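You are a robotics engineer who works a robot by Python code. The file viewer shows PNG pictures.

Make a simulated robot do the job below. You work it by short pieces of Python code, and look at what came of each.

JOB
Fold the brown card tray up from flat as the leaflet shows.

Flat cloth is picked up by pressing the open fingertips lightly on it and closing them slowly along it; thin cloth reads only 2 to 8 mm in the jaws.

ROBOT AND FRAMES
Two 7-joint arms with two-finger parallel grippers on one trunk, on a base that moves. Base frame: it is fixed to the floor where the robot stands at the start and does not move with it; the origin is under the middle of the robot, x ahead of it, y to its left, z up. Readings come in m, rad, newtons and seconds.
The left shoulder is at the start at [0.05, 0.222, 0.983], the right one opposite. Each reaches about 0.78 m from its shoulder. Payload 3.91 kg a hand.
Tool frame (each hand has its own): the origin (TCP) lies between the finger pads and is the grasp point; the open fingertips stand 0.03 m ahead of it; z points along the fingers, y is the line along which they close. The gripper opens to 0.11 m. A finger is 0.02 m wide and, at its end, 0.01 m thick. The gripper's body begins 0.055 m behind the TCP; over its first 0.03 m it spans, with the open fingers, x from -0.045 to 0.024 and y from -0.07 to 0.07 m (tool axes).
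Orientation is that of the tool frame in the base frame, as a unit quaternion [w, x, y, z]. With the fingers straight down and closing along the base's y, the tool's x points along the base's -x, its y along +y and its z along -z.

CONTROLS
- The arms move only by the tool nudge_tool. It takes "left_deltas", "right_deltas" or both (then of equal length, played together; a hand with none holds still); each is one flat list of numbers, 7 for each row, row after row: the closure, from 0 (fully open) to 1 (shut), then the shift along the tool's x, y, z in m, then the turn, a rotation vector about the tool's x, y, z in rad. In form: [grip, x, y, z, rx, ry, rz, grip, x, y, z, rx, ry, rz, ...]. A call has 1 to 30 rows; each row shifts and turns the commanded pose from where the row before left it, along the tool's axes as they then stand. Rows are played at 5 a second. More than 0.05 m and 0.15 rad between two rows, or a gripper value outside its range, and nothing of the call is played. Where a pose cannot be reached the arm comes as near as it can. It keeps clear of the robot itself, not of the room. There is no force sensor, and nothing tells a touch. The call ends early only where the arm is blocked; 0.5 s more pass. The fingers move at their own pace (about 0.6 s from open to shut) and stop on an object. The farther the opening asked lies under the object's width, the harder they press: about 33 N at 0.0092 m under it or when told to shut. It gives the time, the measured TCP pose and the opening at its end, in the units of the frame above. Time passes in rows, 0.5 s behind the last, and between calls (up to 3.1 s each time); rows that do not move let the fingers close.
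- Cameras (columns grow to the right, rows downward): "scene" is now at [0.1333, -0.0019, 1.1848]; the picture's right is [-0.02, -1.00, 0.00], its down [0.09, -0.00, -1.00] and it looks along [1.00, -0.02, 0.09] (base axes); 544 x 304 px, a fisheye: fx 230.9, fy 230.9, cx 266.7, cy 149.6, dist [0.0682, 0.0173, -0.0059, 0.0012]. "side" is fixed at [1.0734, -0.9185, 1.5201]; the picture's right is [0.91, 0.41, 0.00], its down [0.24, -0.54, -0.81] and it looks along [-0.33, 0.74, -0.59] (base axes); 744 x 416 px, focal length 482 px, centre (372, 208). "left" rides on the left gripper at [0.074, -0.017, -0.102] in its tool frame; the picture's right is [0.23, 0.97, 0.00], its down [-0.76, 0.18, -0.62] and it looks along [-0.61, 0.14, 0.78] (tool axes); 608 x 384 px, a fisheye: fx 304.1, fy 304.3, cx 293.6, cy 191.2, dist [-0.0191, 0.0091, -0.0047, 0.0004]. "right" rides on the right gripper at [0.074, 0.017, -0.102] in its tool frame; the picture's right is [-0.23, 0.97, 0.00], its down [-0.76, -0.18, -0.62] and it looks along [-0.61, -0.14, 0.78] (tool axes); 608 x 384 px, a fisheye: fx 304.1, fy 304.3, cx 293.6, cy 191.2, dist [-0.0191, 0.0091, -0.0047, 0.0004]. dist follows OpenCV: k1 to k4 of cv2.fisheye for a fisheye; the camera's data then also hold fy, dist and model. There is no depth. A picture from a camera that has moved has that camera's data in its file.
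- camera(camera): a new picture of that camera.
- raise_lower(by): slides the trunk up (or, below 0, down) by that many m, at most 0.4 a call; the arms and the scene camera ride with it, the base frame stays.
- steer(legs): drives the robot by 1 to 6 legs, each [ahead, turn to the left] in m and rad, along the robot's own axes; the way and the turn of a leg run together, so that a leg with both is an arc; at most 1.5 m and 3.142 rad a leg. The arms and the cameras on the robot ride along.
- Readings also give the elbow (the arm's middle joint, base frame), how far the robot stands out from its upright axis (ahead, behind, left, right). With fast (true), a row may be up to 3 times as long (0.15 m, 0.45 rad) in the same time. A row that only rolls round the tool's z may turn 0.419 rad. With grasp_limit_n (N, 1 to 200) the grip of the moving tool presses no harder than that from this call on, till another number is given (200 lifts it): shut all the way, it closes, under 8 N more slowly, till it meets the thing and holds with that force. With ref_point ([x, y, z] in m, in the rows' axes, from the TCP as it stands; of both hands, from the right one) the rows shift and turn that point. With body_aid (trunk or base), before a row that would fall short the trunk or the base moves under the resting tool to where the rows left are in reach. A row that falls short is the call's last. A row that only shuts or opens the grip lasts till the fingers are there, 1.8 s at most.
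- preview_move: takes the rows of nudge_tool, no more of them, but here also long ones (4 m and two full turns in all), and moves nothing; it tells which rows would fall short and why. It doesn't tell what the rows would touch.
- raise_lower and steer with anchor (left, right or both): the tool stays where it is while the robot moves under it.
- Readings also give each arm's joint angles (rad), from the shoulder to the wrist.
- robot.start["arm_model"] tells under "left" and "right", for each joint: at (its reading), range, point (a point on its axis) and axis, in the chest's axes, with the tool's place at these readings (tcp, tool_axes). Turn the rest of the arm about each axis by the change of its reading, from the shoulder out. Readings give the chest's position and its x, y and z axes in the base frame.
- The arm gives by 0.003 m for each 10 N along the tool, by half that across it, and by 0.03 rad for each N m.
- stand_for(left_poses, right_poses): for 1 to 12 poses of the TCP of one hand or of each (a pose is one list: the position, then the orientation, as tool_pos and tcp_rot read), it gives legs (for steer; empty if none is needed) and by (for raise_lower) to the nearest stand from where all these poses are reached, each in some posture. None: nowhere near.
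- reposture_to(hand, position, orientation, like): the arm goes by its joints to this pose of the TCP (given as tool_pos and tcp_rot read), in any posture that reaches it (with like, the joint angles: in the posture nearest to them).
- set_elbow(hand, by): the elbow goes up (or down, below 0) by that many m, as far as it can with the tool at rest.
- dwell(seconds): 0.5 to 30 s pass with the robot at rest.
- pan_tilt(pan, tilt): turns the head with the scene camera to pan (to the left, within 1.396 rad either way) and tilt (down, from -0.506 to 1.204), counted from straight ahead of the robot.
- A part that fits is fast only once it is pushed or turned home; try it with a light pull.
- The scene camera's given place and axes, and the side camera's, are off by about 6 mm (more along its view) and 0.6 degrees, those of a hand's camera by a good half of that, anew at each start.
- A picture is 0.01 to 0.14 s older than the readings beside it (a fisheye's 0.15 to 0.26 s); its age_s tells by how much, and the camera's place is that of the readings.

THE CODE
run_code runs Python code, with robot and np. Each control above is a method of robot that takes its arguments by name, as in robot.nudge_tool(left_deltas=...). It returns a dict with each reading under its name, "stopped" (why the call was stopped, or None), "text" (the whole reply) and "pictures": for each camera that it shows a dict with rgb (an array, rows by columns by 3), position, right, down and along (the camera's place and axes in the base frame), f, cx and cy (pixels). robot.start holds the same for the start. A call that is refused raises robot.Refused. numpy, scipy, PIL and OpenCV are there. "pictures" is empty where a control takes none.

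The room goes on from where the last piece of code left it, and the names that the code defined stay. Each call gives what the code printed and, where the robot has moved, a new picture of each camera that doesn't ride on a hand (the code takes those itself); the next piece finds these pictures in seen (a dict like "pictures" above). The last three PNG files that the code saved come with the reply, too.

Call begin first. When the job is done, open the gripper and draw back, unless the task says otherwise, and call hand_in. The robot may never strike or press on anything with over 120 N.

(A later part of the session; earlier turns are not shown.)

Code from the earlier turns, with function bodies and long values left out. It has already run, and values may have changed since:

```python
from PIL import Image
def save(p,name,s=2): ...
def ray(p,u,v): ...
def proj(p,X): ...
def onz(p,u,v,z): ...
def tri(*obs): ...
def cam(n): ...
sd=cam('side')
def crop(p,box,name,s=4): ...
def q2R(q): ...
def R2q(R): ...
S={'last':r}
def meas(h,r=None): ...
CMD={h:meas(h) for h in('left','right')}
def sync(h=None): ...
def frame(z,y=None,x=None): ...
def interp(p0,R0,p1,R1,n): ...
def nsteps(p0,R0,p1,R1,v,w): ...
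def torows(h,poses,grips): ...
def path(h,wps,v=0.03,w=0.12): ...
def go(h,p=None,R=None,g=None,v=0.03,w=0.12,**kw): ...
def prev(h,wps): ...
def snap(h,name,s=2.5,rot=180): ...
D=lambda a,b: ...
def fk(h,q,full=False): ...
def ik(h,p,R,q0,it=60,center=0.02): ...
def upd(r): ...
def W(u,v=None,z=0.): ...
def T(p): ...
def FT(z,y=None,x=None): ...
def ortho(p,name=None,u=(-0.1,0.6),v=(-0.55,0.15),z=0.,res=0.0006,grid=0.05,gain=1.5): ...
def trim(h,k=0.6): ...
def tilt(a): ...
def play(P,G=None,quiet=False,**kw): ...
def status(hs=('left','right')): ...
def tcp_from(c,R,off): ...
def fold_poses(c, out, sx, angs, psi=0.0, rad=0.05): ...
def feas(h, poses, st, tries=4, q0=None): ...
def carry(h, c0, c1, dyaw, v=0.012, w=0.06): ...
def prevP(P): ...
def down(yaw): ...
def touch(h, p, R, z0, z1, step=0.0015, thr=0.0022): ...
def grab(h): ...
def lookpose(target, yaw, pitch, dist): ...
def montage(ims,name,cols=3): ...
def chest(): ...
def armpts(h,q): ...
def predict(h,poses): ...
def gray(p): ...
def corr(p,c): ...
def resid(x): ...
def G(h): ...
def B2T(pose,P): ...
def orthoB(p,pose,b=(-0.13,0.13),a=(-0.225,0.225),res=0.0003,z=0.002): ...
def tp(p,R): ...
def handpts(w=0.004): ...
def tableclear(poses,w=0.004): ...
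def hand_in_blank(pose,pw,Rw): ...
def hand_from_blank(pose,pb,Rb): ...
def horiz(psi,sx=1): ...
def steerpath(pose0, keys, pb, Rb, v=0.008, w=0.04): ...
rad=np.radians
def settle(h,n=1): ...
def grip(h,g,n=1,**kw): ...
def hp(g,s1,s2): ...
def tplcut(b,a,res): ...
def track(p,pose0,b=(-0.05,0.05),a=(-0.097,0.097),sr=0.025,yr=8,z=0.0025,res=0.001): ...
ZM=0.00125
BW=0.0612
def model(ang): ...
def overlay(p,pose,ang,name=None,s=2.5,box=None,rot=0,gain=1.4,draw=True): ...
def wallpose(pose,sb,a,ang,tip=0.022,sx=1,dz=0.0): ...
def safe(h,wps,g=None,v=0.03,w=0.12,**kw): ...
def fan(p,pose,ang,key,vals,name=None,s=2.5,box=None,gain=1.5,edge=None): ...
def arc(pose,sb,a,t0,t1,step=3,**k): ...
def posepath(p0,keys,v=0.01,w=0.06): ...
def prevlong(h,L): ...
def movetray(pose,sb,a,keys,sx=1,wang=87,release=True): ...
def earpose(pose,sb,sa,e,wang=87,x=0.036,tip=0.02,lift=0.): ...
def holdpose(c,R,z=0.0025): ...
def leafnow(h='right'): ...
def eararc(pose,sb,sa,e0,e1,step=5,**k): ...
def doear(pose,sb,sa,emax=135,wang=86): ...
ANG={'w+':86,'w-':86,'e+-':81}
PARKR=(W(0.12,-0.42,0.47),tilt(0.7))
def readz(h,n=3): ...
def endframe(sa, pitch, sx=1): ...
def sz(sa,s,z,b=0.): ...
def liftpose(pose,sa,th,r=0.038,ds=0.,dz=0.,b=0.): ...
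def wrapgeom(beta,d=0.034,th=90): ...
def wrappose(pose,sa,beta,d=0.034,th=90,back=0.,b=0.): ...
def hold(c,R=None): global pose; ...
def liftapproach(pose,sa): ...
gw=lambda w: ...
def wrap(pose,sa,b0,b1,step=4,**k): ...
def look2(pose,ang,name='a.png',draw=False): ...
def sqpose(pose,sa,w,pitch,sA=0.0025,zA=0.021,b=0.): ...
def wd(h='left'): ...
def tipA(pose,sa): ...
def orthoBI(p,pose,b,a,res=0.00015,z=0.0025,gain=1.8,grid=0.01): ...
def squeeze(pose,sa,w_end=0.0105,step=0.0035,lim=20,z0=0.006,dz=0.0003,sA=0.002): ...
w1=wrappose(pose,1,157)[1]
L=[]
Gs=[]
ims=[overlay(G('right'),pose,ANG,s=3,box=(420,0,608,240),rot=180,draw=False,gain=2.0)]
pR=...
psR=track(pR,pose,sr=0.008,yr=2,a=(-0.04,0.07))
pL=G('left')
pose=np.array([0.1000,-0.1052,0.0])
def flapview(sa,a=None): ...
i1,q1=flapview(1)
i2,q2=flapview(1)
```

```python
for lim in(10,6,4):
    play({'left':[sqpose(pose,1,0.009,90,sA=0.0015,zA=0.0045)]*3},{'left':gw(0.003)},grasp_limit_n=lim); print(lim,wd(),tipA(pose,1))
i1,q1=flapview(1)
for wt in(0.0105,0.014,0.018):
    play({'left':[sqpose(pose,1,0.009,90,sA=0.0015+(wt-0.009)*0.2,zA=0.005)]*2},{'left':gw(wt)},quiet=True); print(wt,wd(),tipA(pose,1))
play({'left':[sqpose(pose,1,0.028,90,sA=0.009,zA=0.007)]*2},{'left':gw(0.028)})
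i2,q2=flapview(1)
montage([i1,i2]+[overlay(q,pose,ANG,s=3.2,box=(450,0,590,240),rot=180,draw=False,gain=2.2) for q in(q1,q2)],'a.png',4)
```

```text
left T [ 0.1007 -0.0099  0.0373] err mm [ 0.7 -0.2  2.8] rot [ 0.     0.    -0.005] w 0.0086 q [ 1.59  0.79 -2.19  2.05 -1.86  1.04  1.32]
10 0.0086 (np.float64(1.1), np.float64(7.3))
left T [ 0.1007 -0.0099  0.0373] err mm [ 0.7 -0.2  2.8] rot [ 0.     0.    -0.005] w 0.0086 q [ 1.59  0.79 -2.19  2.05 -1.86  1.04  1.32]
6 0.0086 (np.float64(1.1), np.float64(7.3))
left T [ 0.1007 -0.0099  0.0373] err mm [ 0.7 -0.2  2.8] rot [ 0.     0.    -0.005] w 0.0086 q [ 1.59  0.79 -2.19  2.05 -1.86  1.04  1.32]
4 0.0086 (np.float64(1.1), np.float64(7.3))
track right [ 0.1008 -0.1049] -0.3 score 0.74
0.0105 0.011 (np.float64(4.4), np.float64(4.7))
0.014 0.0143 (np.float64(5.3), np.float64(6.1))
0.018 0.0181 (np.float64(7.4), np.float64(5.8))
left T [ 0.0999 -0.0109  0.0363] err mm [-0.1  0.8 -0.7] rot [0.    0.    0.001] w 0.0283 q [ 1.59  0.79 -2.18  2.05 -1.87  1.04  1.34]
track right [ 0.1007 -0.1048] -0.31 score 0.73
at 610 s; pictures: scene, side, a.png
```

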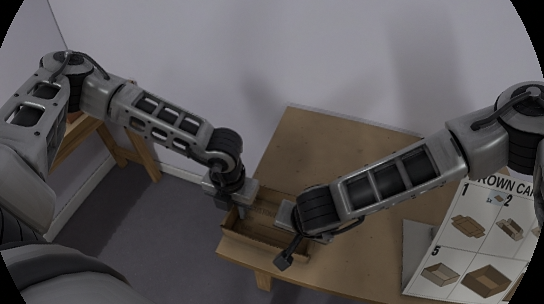

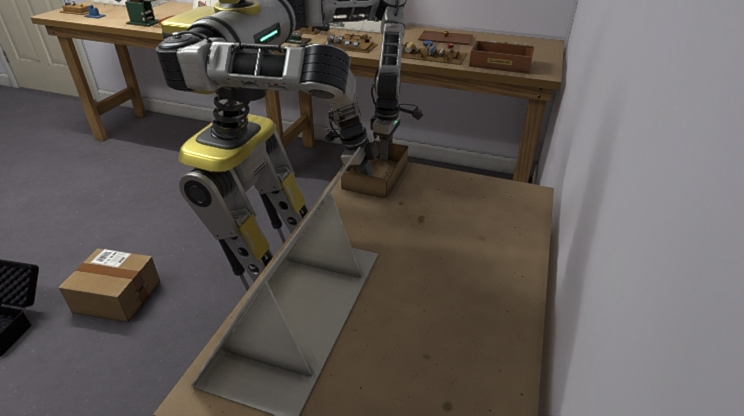

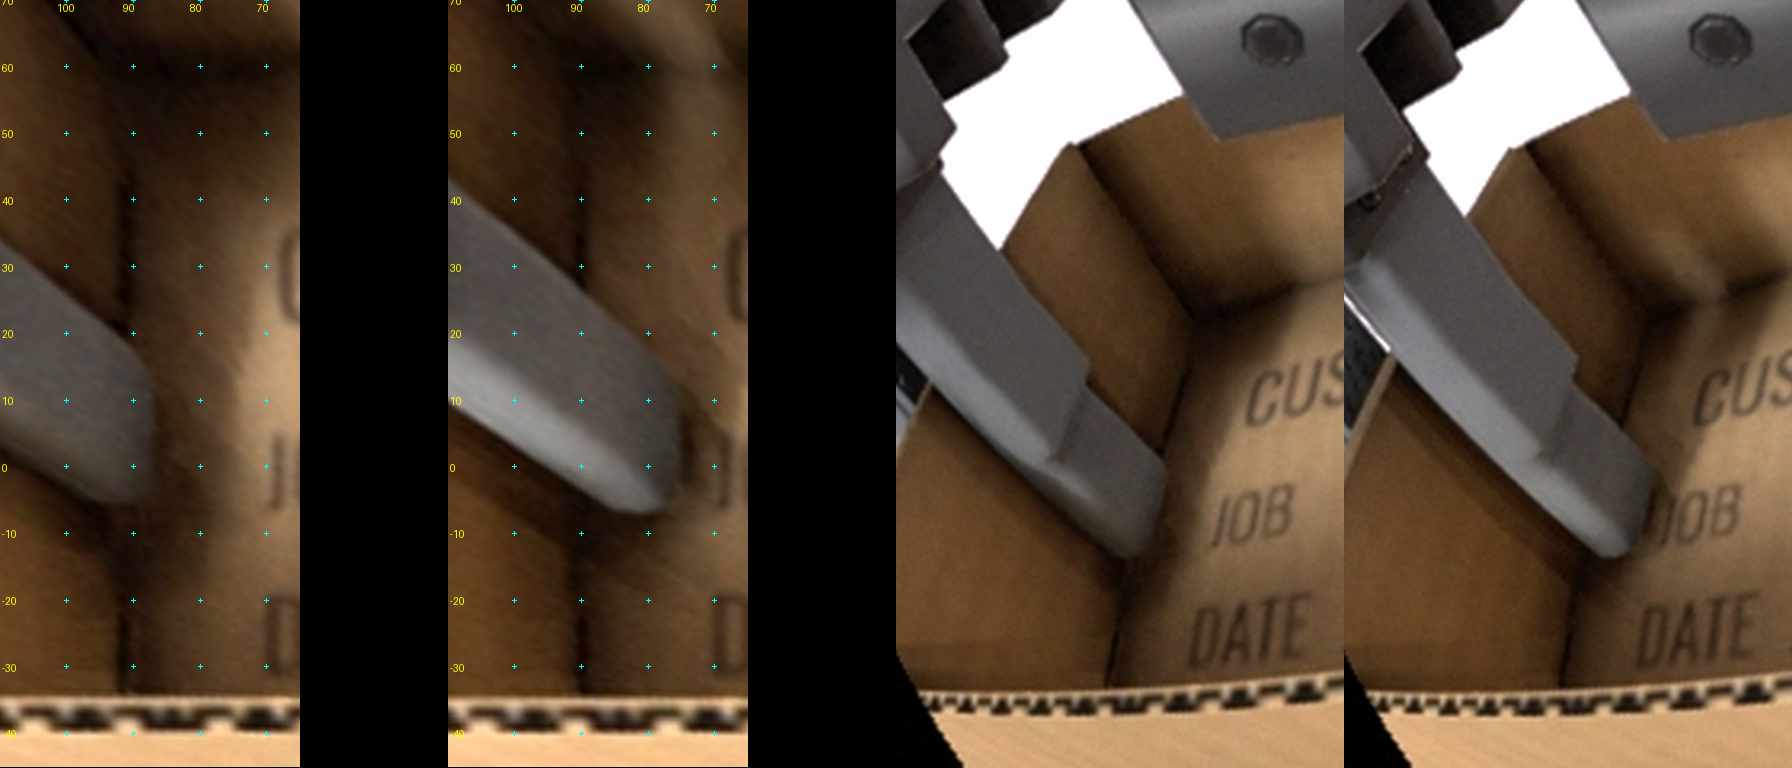

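```python
ANG.update({'E+':89,'S+':90,'F+':90,'e++':89,'e-+':89})
go('left',CMD['left'][0]+[0,0,0.08],v=0.012); trim('left')
go('right',CMD['right'][0]+[0,0,0.14],v=0.02); trim('right')
safe('right',[(W(0.12,-0.28,0.33),tilt(0.4)),PARKR]); trim('right')
pose=track(G('left'),pose,sr=0.01,yr=2,a=(-0.07,0.075))
def presstop(sa):
    R=endframe(1,rad(90));p,Rw=hand_from_blank(pose,sz(sa,-0.006,0.03),R)
    go('left',p+[0,0,0.085],Rw,g=1.0,quiet=True,grasp_limit_n=15); settle('left'); go('left',p+[0,0,0.064],Rw,v=0.01,quiet=True); settle('left',2)
    zs=[]
    for z in np.arange(0.061,0.0505,-0.001):
        go('left',p+[0,0,z],Rw,quiet=True); e=meas('left')[0][2]-p[2]; zs.append((round(z*1000,1),round(float(e)*1000,1)))
        if e-z>0.003: break
    print(sa,[(float(a),b) for a,b in zs]); q=G('left')
    go('left',p+[0,0,0.085],Rw,v=0.01,quiet=True); trim('left'); return q
q1=presstop(1); q2=presstop(-1)
montage([overlay(q,pose,ANG,s=2.4,box=(140,0,500,250),draw=False,gain=1.7) for q in(q1,q2)],'a.png',2)
```

```text
left T [ 0.1014 -0.0123  0.116 ] err mm [ 1.4 -0.6 -1. ] rot [ 0.     0.    -0.001] w 0.0283 q [ 1.77  0.86 -2.1   2.17 -1.68  1.18  1.29]
right T [ 0.0968 -0.1616  0.1721] err mm [-1.8  1.   2.5] rot [ 0.004  0.001 -0.002] w 0.0002 q [ 1.97  0.12 -2.03  2.04 -1.7   0.98 -1.17]
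right T [ 0.1186 -0.424   0.469 ] err mm [-1.4 -4.  -1. ] rot [0.006 0.004 0.005] w 0.0002 q [ 2.61  1.1  -1.79  2.24 -1.39  1.54 -2.01]
track left [ 0.1018 -0.1033] -0.17 score 0.82
1 [(61.0, 60.8), (60.0, 58.6), (59.0, 58.2), (58.0, 57.6), (57.0, 57.6), (56.0, 57.6), (55.0, 57.3), (54.0, 57.2)]
-1 [(61.0, 61.7), (60.0, 59.5), (59.0, 58.4), (58.0, 58.1), (57.0, 58.0), (56.0, 56.3), (55.0, 56.2), (54.0, 56.2), (53.0, 56.2)]
at 635 s; pictures: scene, side, a.png
```

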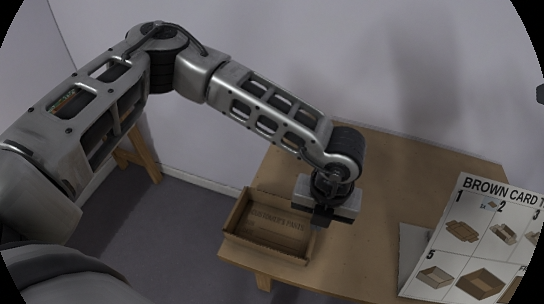

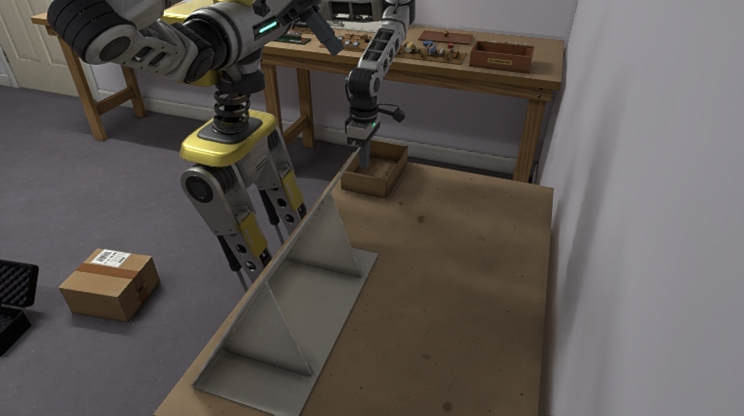

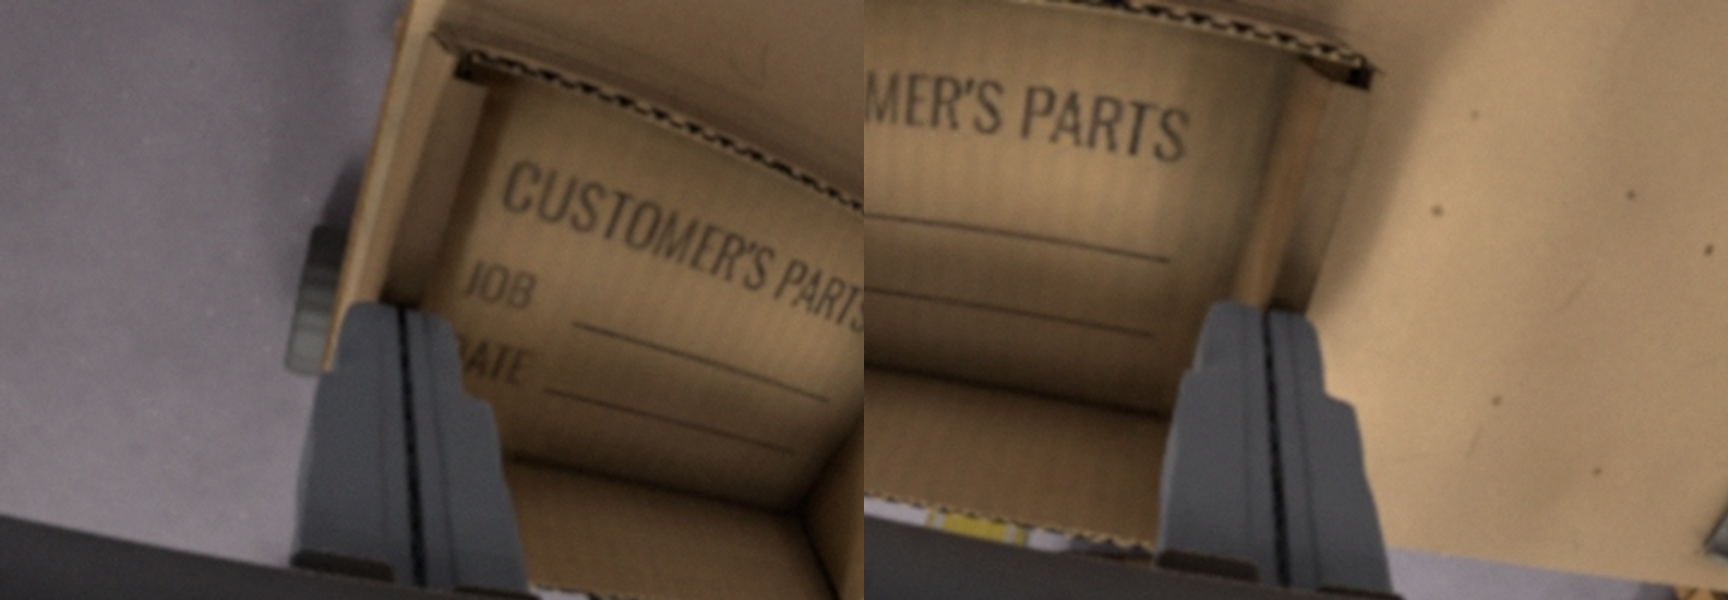

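```python
go('left',CMD['left'][0]+[0,0,0.04],quiet=True)
safe('left',[(W(0.10,0.16,0.19),down(rad(170)))]); trim('left')
safe('right',[(W(0.12,-0.28,0.33),tilt(0.4)),(W(0.135,-0.105,0.17),tilt(-0.15))],g=1.0); trim('right')
safe('right',[(W(0.135,-0.105,0.085),tilt(-0.15))],v=0.015); trim('right'); robot.dwell(seconds=0.5)
ps_=[G('right') for i in range(5)]; p=dict(ps_[0]); p['rgb']=np.mean([x['rgb'] for x in ps_],0).astype(np.uint8)
pose=track(p,pose,sr=0.01,yr=2,a=(-0.075,0.075))
I=Image.fromarray((255*(p['rgb']/255.)**0.6).astype(np.uint8)).crop((40,0,580,260)).resize((1620,780),Image.LANCZOS).rotate(180); I.save('a.png')
montage([orthoBI(p,pose,(-0.065,0.065),(0.06,0.11),gain=2.8),orthoBI(p,pose,(-0.065,0.065),(-0.11,-0.06),gain=2.8)],'b.png',2)
```

```text
left T [0.1013 0.1612 0.1916] err mm [1.3 1.2 1.6] rot [-0.002  0.004 -0.002] w 0.0006 q [ 1.91  1.44 -2.01  2.09 -1.58  1.47  0.47]
right T [ 0.1363 -0.1055  0.1688] err mm [ 1.3 -0.5 -1.2] rot [-0.004 -0.004 -0.   ] w 0.0002 q [ 1.71 -0.1  -1.9   1.36 -1.2   1.3  -1.78]
right T [ 0.1367 -0.1048  0.0834] err mm [ 1.7  0.2 -1.6] rot [-0.002 -0.006 -0.001] w 0.0002 q [ 1.56 -0.15 -2.02  1.26 -1.28  1.17 -1.82]
track right [ 0.1007 -0.1054] -0.43 score 0.88
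at 644 s; pictures: scene, side, a.png, b.png
```

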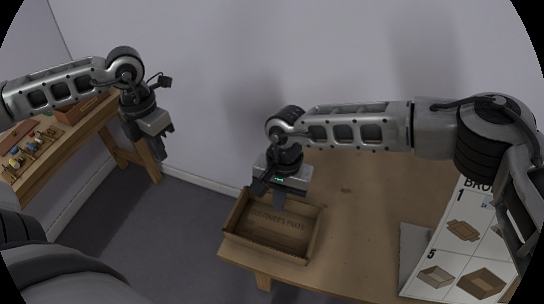

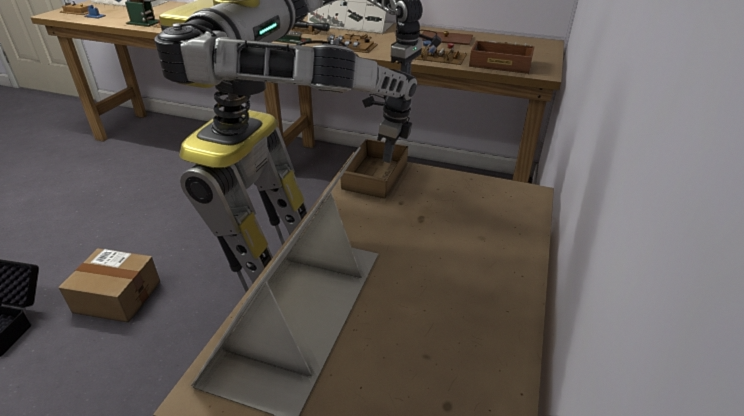

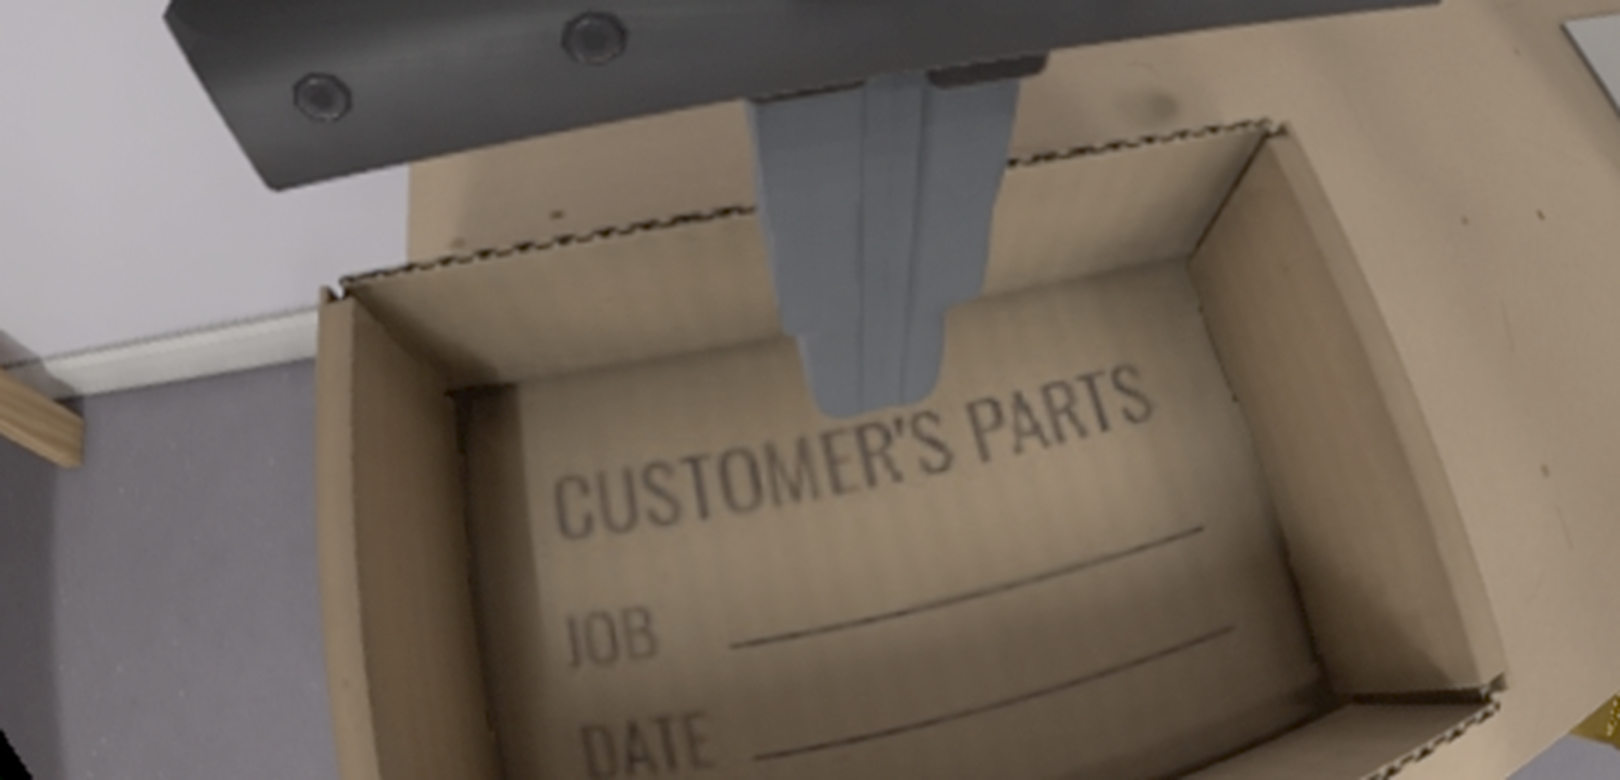

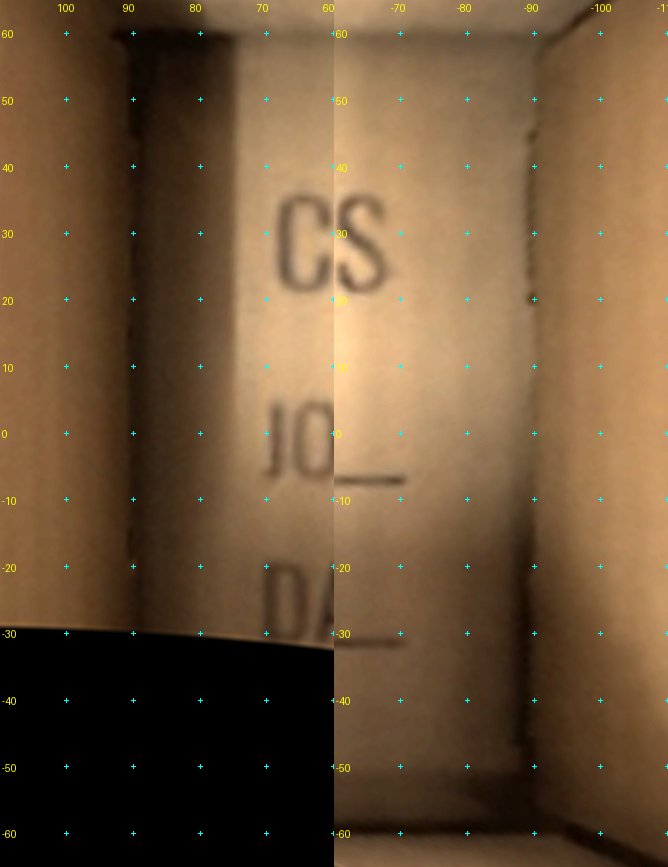

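```python
go('right',CMD['right'][0]+[0,0,0.10],v=0.02,quiet=True); trim('right')
safe('right',[(W(0.12,-0.28,0.33),tilt(0.4)),(W(0.08,-0.40,0.50),tilt(0.7))],g=0.0); trim('right')
upd(robot.steer(legs=[[0.07,0.0]])); print(T(S['last']['chest position']))
upd(robot.raise_lower(by=-0.04)); print(leafnow())
def wp2(pose,sb,a,ang,psi,tip=0.026,sx=-1,dz=0.):
    p_,R_=fold_poses([sb*BW,a,ZM+dz],[sb,0,0],sx,[rad(ang)],psi=psi,rad=tip+0.03)[0]; return hand_from_blank(pose,p_,R_)
pose=track(G('side'),pose,sr=0.01,yr=2,a=(-0.075,0.075))*0+pose
goal=np.array([0.417,-0.307,rad(-9)]); PSI=rad(-30)
Pg,Rg=wp2(pose,-1,0.04,87,PSI,dz=0.0005)
L=[wp2(ps,-1,0.04,87,PSI,dz=0.002) for ps in posepath(pose,[goal])]
A=path('left',[(Pg+[0,0.05,0.12],Rg),(Pg+[0,0,0.055],Rg)])
print(T(Pg),Rg.as_matrix().round(2),prevlong('left',A+[(Pg,Rg)]+L+[(L[-1][0]+[0,0,0.06],L[-1][1])]),predict('left',A+[(Pg,Rg)]+L))
```

```text
right T [ 0.0802 -0.4005  0.5005] err mm [ 0.2 -0.5  0.5] rot [0.002 0.003 0.003] w 0.1096 q [ 2.68  1.02 -1.68  2.25 -1.26  1.62 -1.92]
stopped stopped in leg 1: the robot was blocked (the scanner: something stands in the base's way); the commanded pose is now the measured one base [0.3269, 0.012, 0.083] chest [0.3268, 0.0157, 1.2016] out [0.449, 0.293, 0.579, 0.526]
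[-0.2007 -0.1983  0.4016]
stopped None base [0.3269, 0.012, 0.083] chest [0.3273, 0.0167, 1.1635] out [0.448, 0.293, 0.579, 0.526]
(np.float64(0.266), 17, array([-0.0703, -0.667 ,  0.5158]))
track side [ 0.0995 -0.1058] -0.57 score 0.21
[ 0.0372 -0.0499  0.0537] [[ 0.04 -1.    0.08]
 [-0.87 -0.08 -0.5 ]
 [ 0.5  -0.05 -0.86]] left hand would fall short: row 6, 7, 8, 9 (row 6: joint 4 at its end (1 is at the shoulder); short by 0.03 m and 0.227 rad; another posture of the arm reaches the last pose; with body_aid the robot looks for a place from which the rows are in reach) {'leaf': np.float64(0.28), 'table': np.float64(0.219), 'err': np.float64(0.0391), 'margin': np.float64(0.0), 'q': array([ 1.22,  0.01, -1.35,  0.68, -1.48,  1.17, -1.22])}
at 654 s; pictures: scene, side
```

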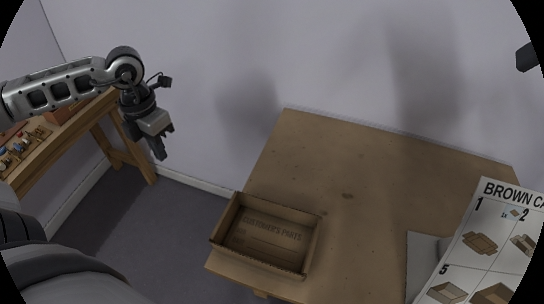

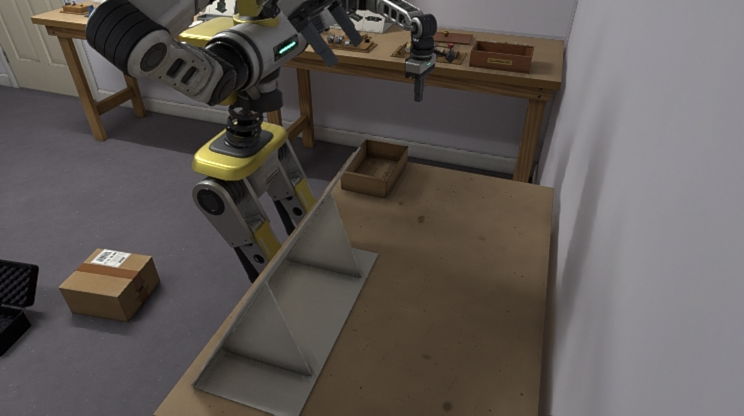

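```python
safe('left',[(W(0.16,-0.05,0.17),down(rad(110)))],g=0.72); trim('left')
pose=track(G('left'),pose,sr=0.012,yr=3,a=(-0.075,0.075))
ps=movetray(pose,1,0.02,[(0.24,-0.19,rad(-5))],sx=1,wang=87)
if ps is not None:
    pose=ps
    Pg,Rg=wp2(pose,-1,0.04,87,PSI,dz=0.0005)
    L=[wp2(q,-1,0.04,87,PSI,dz=0.002) for q in posepath(pose,[goal])]
    A=path('left',[(CMD['left'][0]+[0,0,0.03],None),(Pg+[0,0,0.08],Rg),(Pg+[0,0,0.05],Rg)])
    print(prevlong('left',A+[(Pg,Rg)]+L+[(L[-1][0]+[0,0,0.06],L[-1][1])]),predict('left',A+[(Pg,Rg)]+L))
```

```text
left T [ 0.1624 -0.0486  0.1711] err mm [2.4 1.4 1.1] rot [0.    0.004 0.003] w 0.0304 q [ 1.87  0.77 -1.91  2.12 -1.45  1.35  0.08]
track left [ 0.1011 -0.1046] -0.35 score 0.76
every row is in reach {'leaf': np.float64(0.28), 'table': np.float64(0.245), 'err': np.float64(0.0), 'margin': np.float64(0.42), 'q': array([ 1.41,  0.13, -1.71,  1.09, -1.6 ,  1.38, -0.69])}
left T [ 0.1653 -0.0836  0.0562] err mm [0.1 1.4 0.5] rot [-0.008 -0.003  0.004] w 0.0025 q [ 1.61  0.58 -2.02  1.95 -1.66  1.17 -0.21]
left T [ 0.3048 -0.1739  0.0567] err mm [-0.7  1.8  0. ] rot [-0.007  0.003  0.006] w 0.0025 q [ 1.49  0.12 -1.88  1.1  -1.44  1.28 -0.69]
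track left [ 0.2379 -0.1931] -4.04 score 0.51
every row is in reach {'leaf': np.float64(0.28), 'table': np.float64(0.218), 'err': np.float64(0.0), 'margin': np.float64(0.43), 'q': array([ 1.25,  0.03, -1.44,  0.69, -1.39,  1.13, -1.22])}
at 667 s; pictures: scene, side
```

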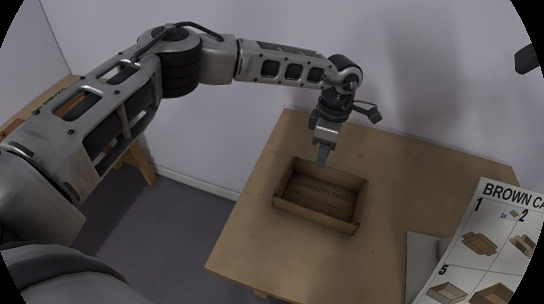

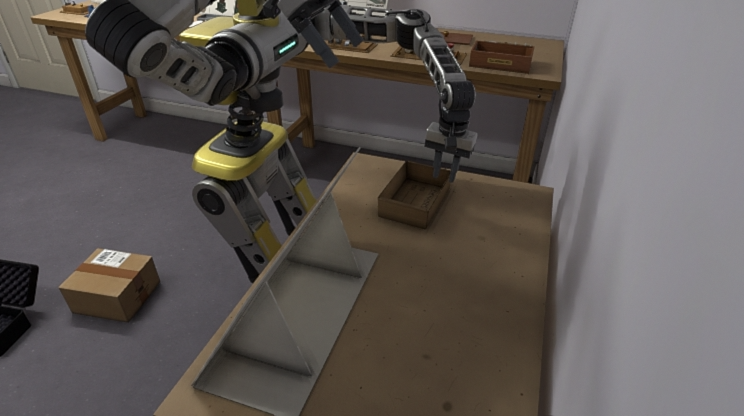

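```python
if play({'left':A},{'left':0.72}):
    settle('left'); go('left',Pg,Rg,v=0.012); settle('left'); grip('left',1.0,grasp_limit_n=15)
    if 0.001<wd()<0.005:
        play({'left':L}); go('left',CMD['left'][0]-[0,0,0.0015],quiet=True); grip('left',0.72,3)
        go('left',CMD['left'][0]+[0,0,0.06],v=0.015); trim('left')
        safe('left',[(W(0.33,-0.24,0.17),tilt(0.15))],g=0.0); trim('left'); robot.dwell(seconds=3)
        p=G('left'); pose=track(p,goal,sr=0.015,yr=3,a=(-0.075,0.075),b=(-0.03,0.05))
        montage([overlay(p,pose,{**ANG,'w+':88,'w-':88},s=2.5,box=(100,0,500,260),rot=180,draw=d,gain=1.7) for d in(False,True)],'a.png',2)
```

```text
left T [ 0.1767 -0.1324  0.1069] err mm [-1.3  1.4  3.2] rot [-0.     0.     0.001] w 0.0304 q [ 1.48  0.8  -1.79  2.03 -1.56  0.85 -0.49]
left T [ 0.177  -0.1325  0.0529] err mm [-1.   1.2 -0.8] rot [0.001 0.002 0.002] w 0.0304 q [ 1.4   0.76 -1.86  1.95 -1.64  0.75 -0.51]
left T [ 0.1787 -0.1345  0.054 ] err mm [ 0.6 -0.7  0.3] rot [-0.001 -0.007 -0.004] w 0.0021 q [ 1.4   0.76 -1.86  1.95 -1.64  0.74 -0.52]
left T [ 0.3628 -0.2426  0.0548] err mm [ 0.4  0.1 -0.4] rot [ 0.002 -0.004 -0.003] w 0.0024 q [ 1.32  0.02 -1.61  0.68 -1.21  1.08 -1.25]
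left T [ 0.3637 -0.2417  0.0541] err mm [1.2 1.  0.4] rot [-0.002 -0.004 -0.005] w 0.0304 q [ 1.32  0.02 -1.61  0.67 -1.21  1.08 -1.25]
left T [ 0.3626 -0.2433  0.1153] err mm [ 0.1 -0.6  1.6] rot [-0.002 -0.006 -0.003] w 0.0304 q [ 1.43  0.09 -1.6   0.83 -1.21  1.13 -1.13]
left T [ 0.3301 -0.2411  0.1695] err mm [ 0.1 -1.1 -0.5] rot [ 0.002 -0.004  0.001] w 0.1101 q [ 1.69 -0.02 -1.8   1.07 -1.49  1.36 -2.06]
track left [ 0.4176 -0.3046] -9.09 score 0.79
at 686 s; pictures: scene, side, a.png
```

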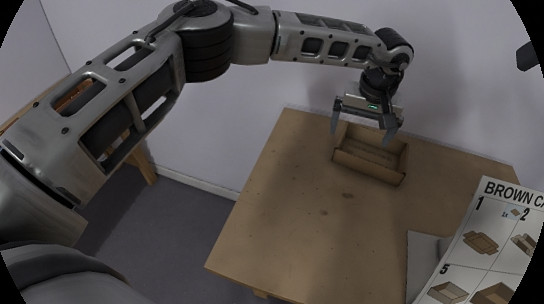

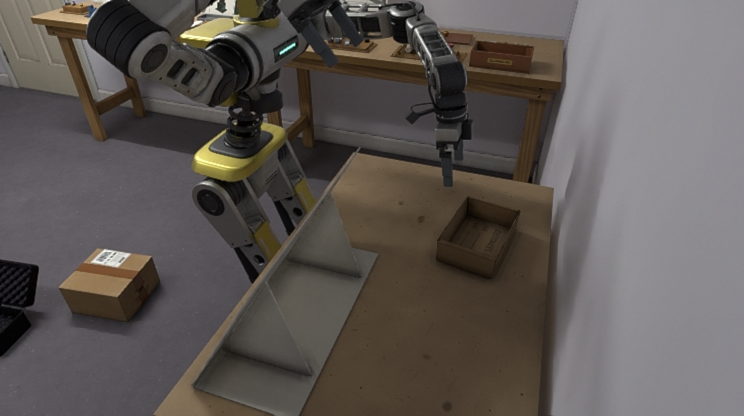

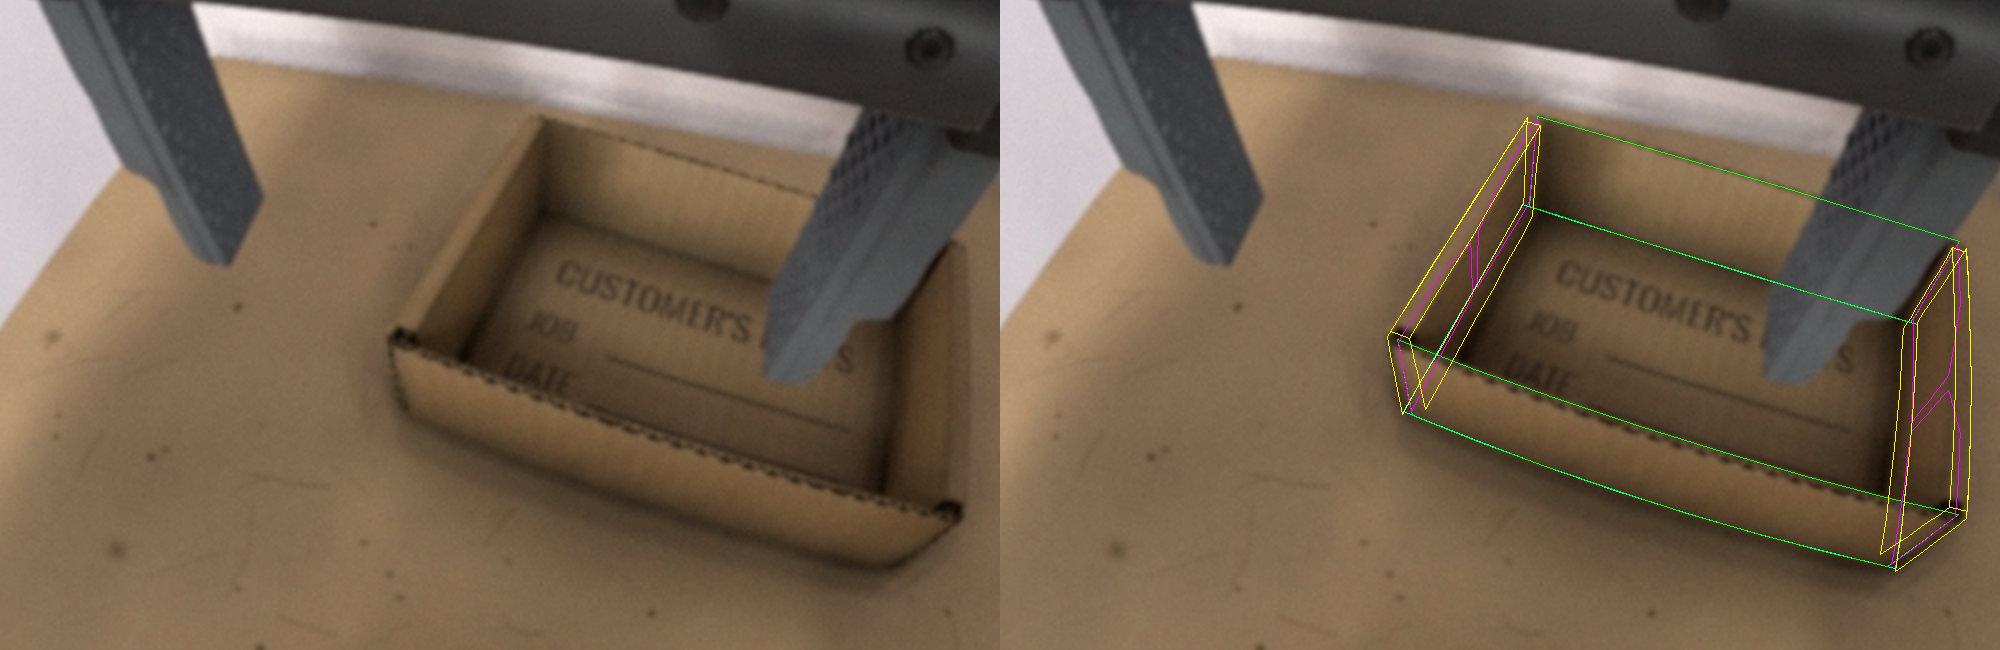

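```python
safe('left',[(W(0.25,-0.12,0.28),tilt(0.2)),(W(0.15,0.02,0.30),tilt(0.3))],g=0.0)
upd(robot.steer(legs=[[-0.12,0.0]]))
robot.pan_tilt(pan=-0.1,tilt=0.6)
r=robot.dwell(seconds=15); S['last']=r; print(r['left_gripper_width'],r['right_gripper_width'])
p=G('side'); q=G('scene')
montage([overlay(p,pose,ANG,s=7,box=(420,180,540,295),draw=False,gain=1.8),overlay(p,pose,{**ANG,'w+':87,'w-':87},s=7,box=(420,180,540,295),gain=1.8)],'a.png',2)
print('leaflet shift px', np.abs(p['rgb'][150:400,190:380].astype(int)-sd['rgb'][150:400,190:380]).mean())
```

```text
left T [0.1526 0.0198 0.2998] err mm [ 2.6 -0.2 -0.2] rot [-0.004 -0.001 -0.005] w 0.1101 q [ 2.08  1.11 -1.65  2.31 -1.43  1.58 -1.95]
stopped None base [0.2111, 0.0071, 0.087] chest [0.2082, 0.0054, 1.1631] out [0.379, 0.293, 0.539, 0.526]
0.1101 0.1096
leaflet shift px 12.54199298245614
at 707 s; pictures: scene, side, a.png
```

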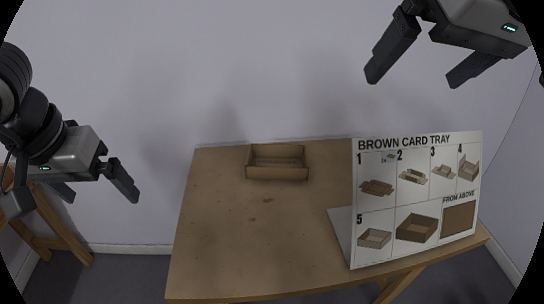

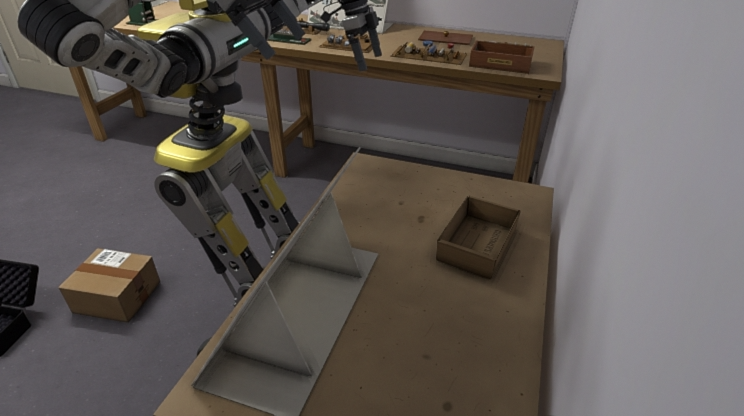

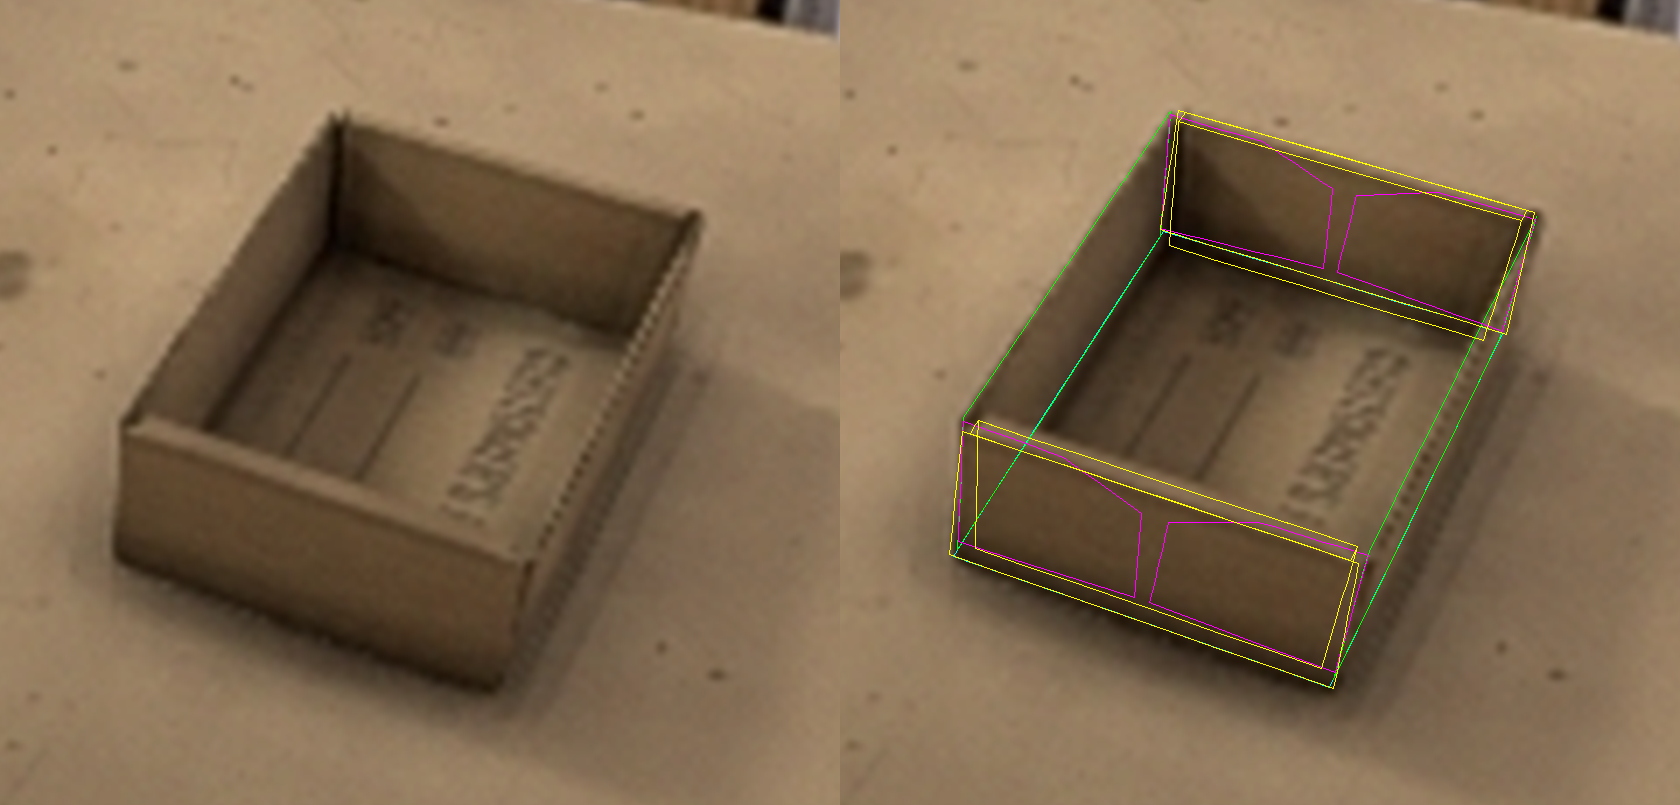

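Request:
hand_in()

```text
Handed in.
```

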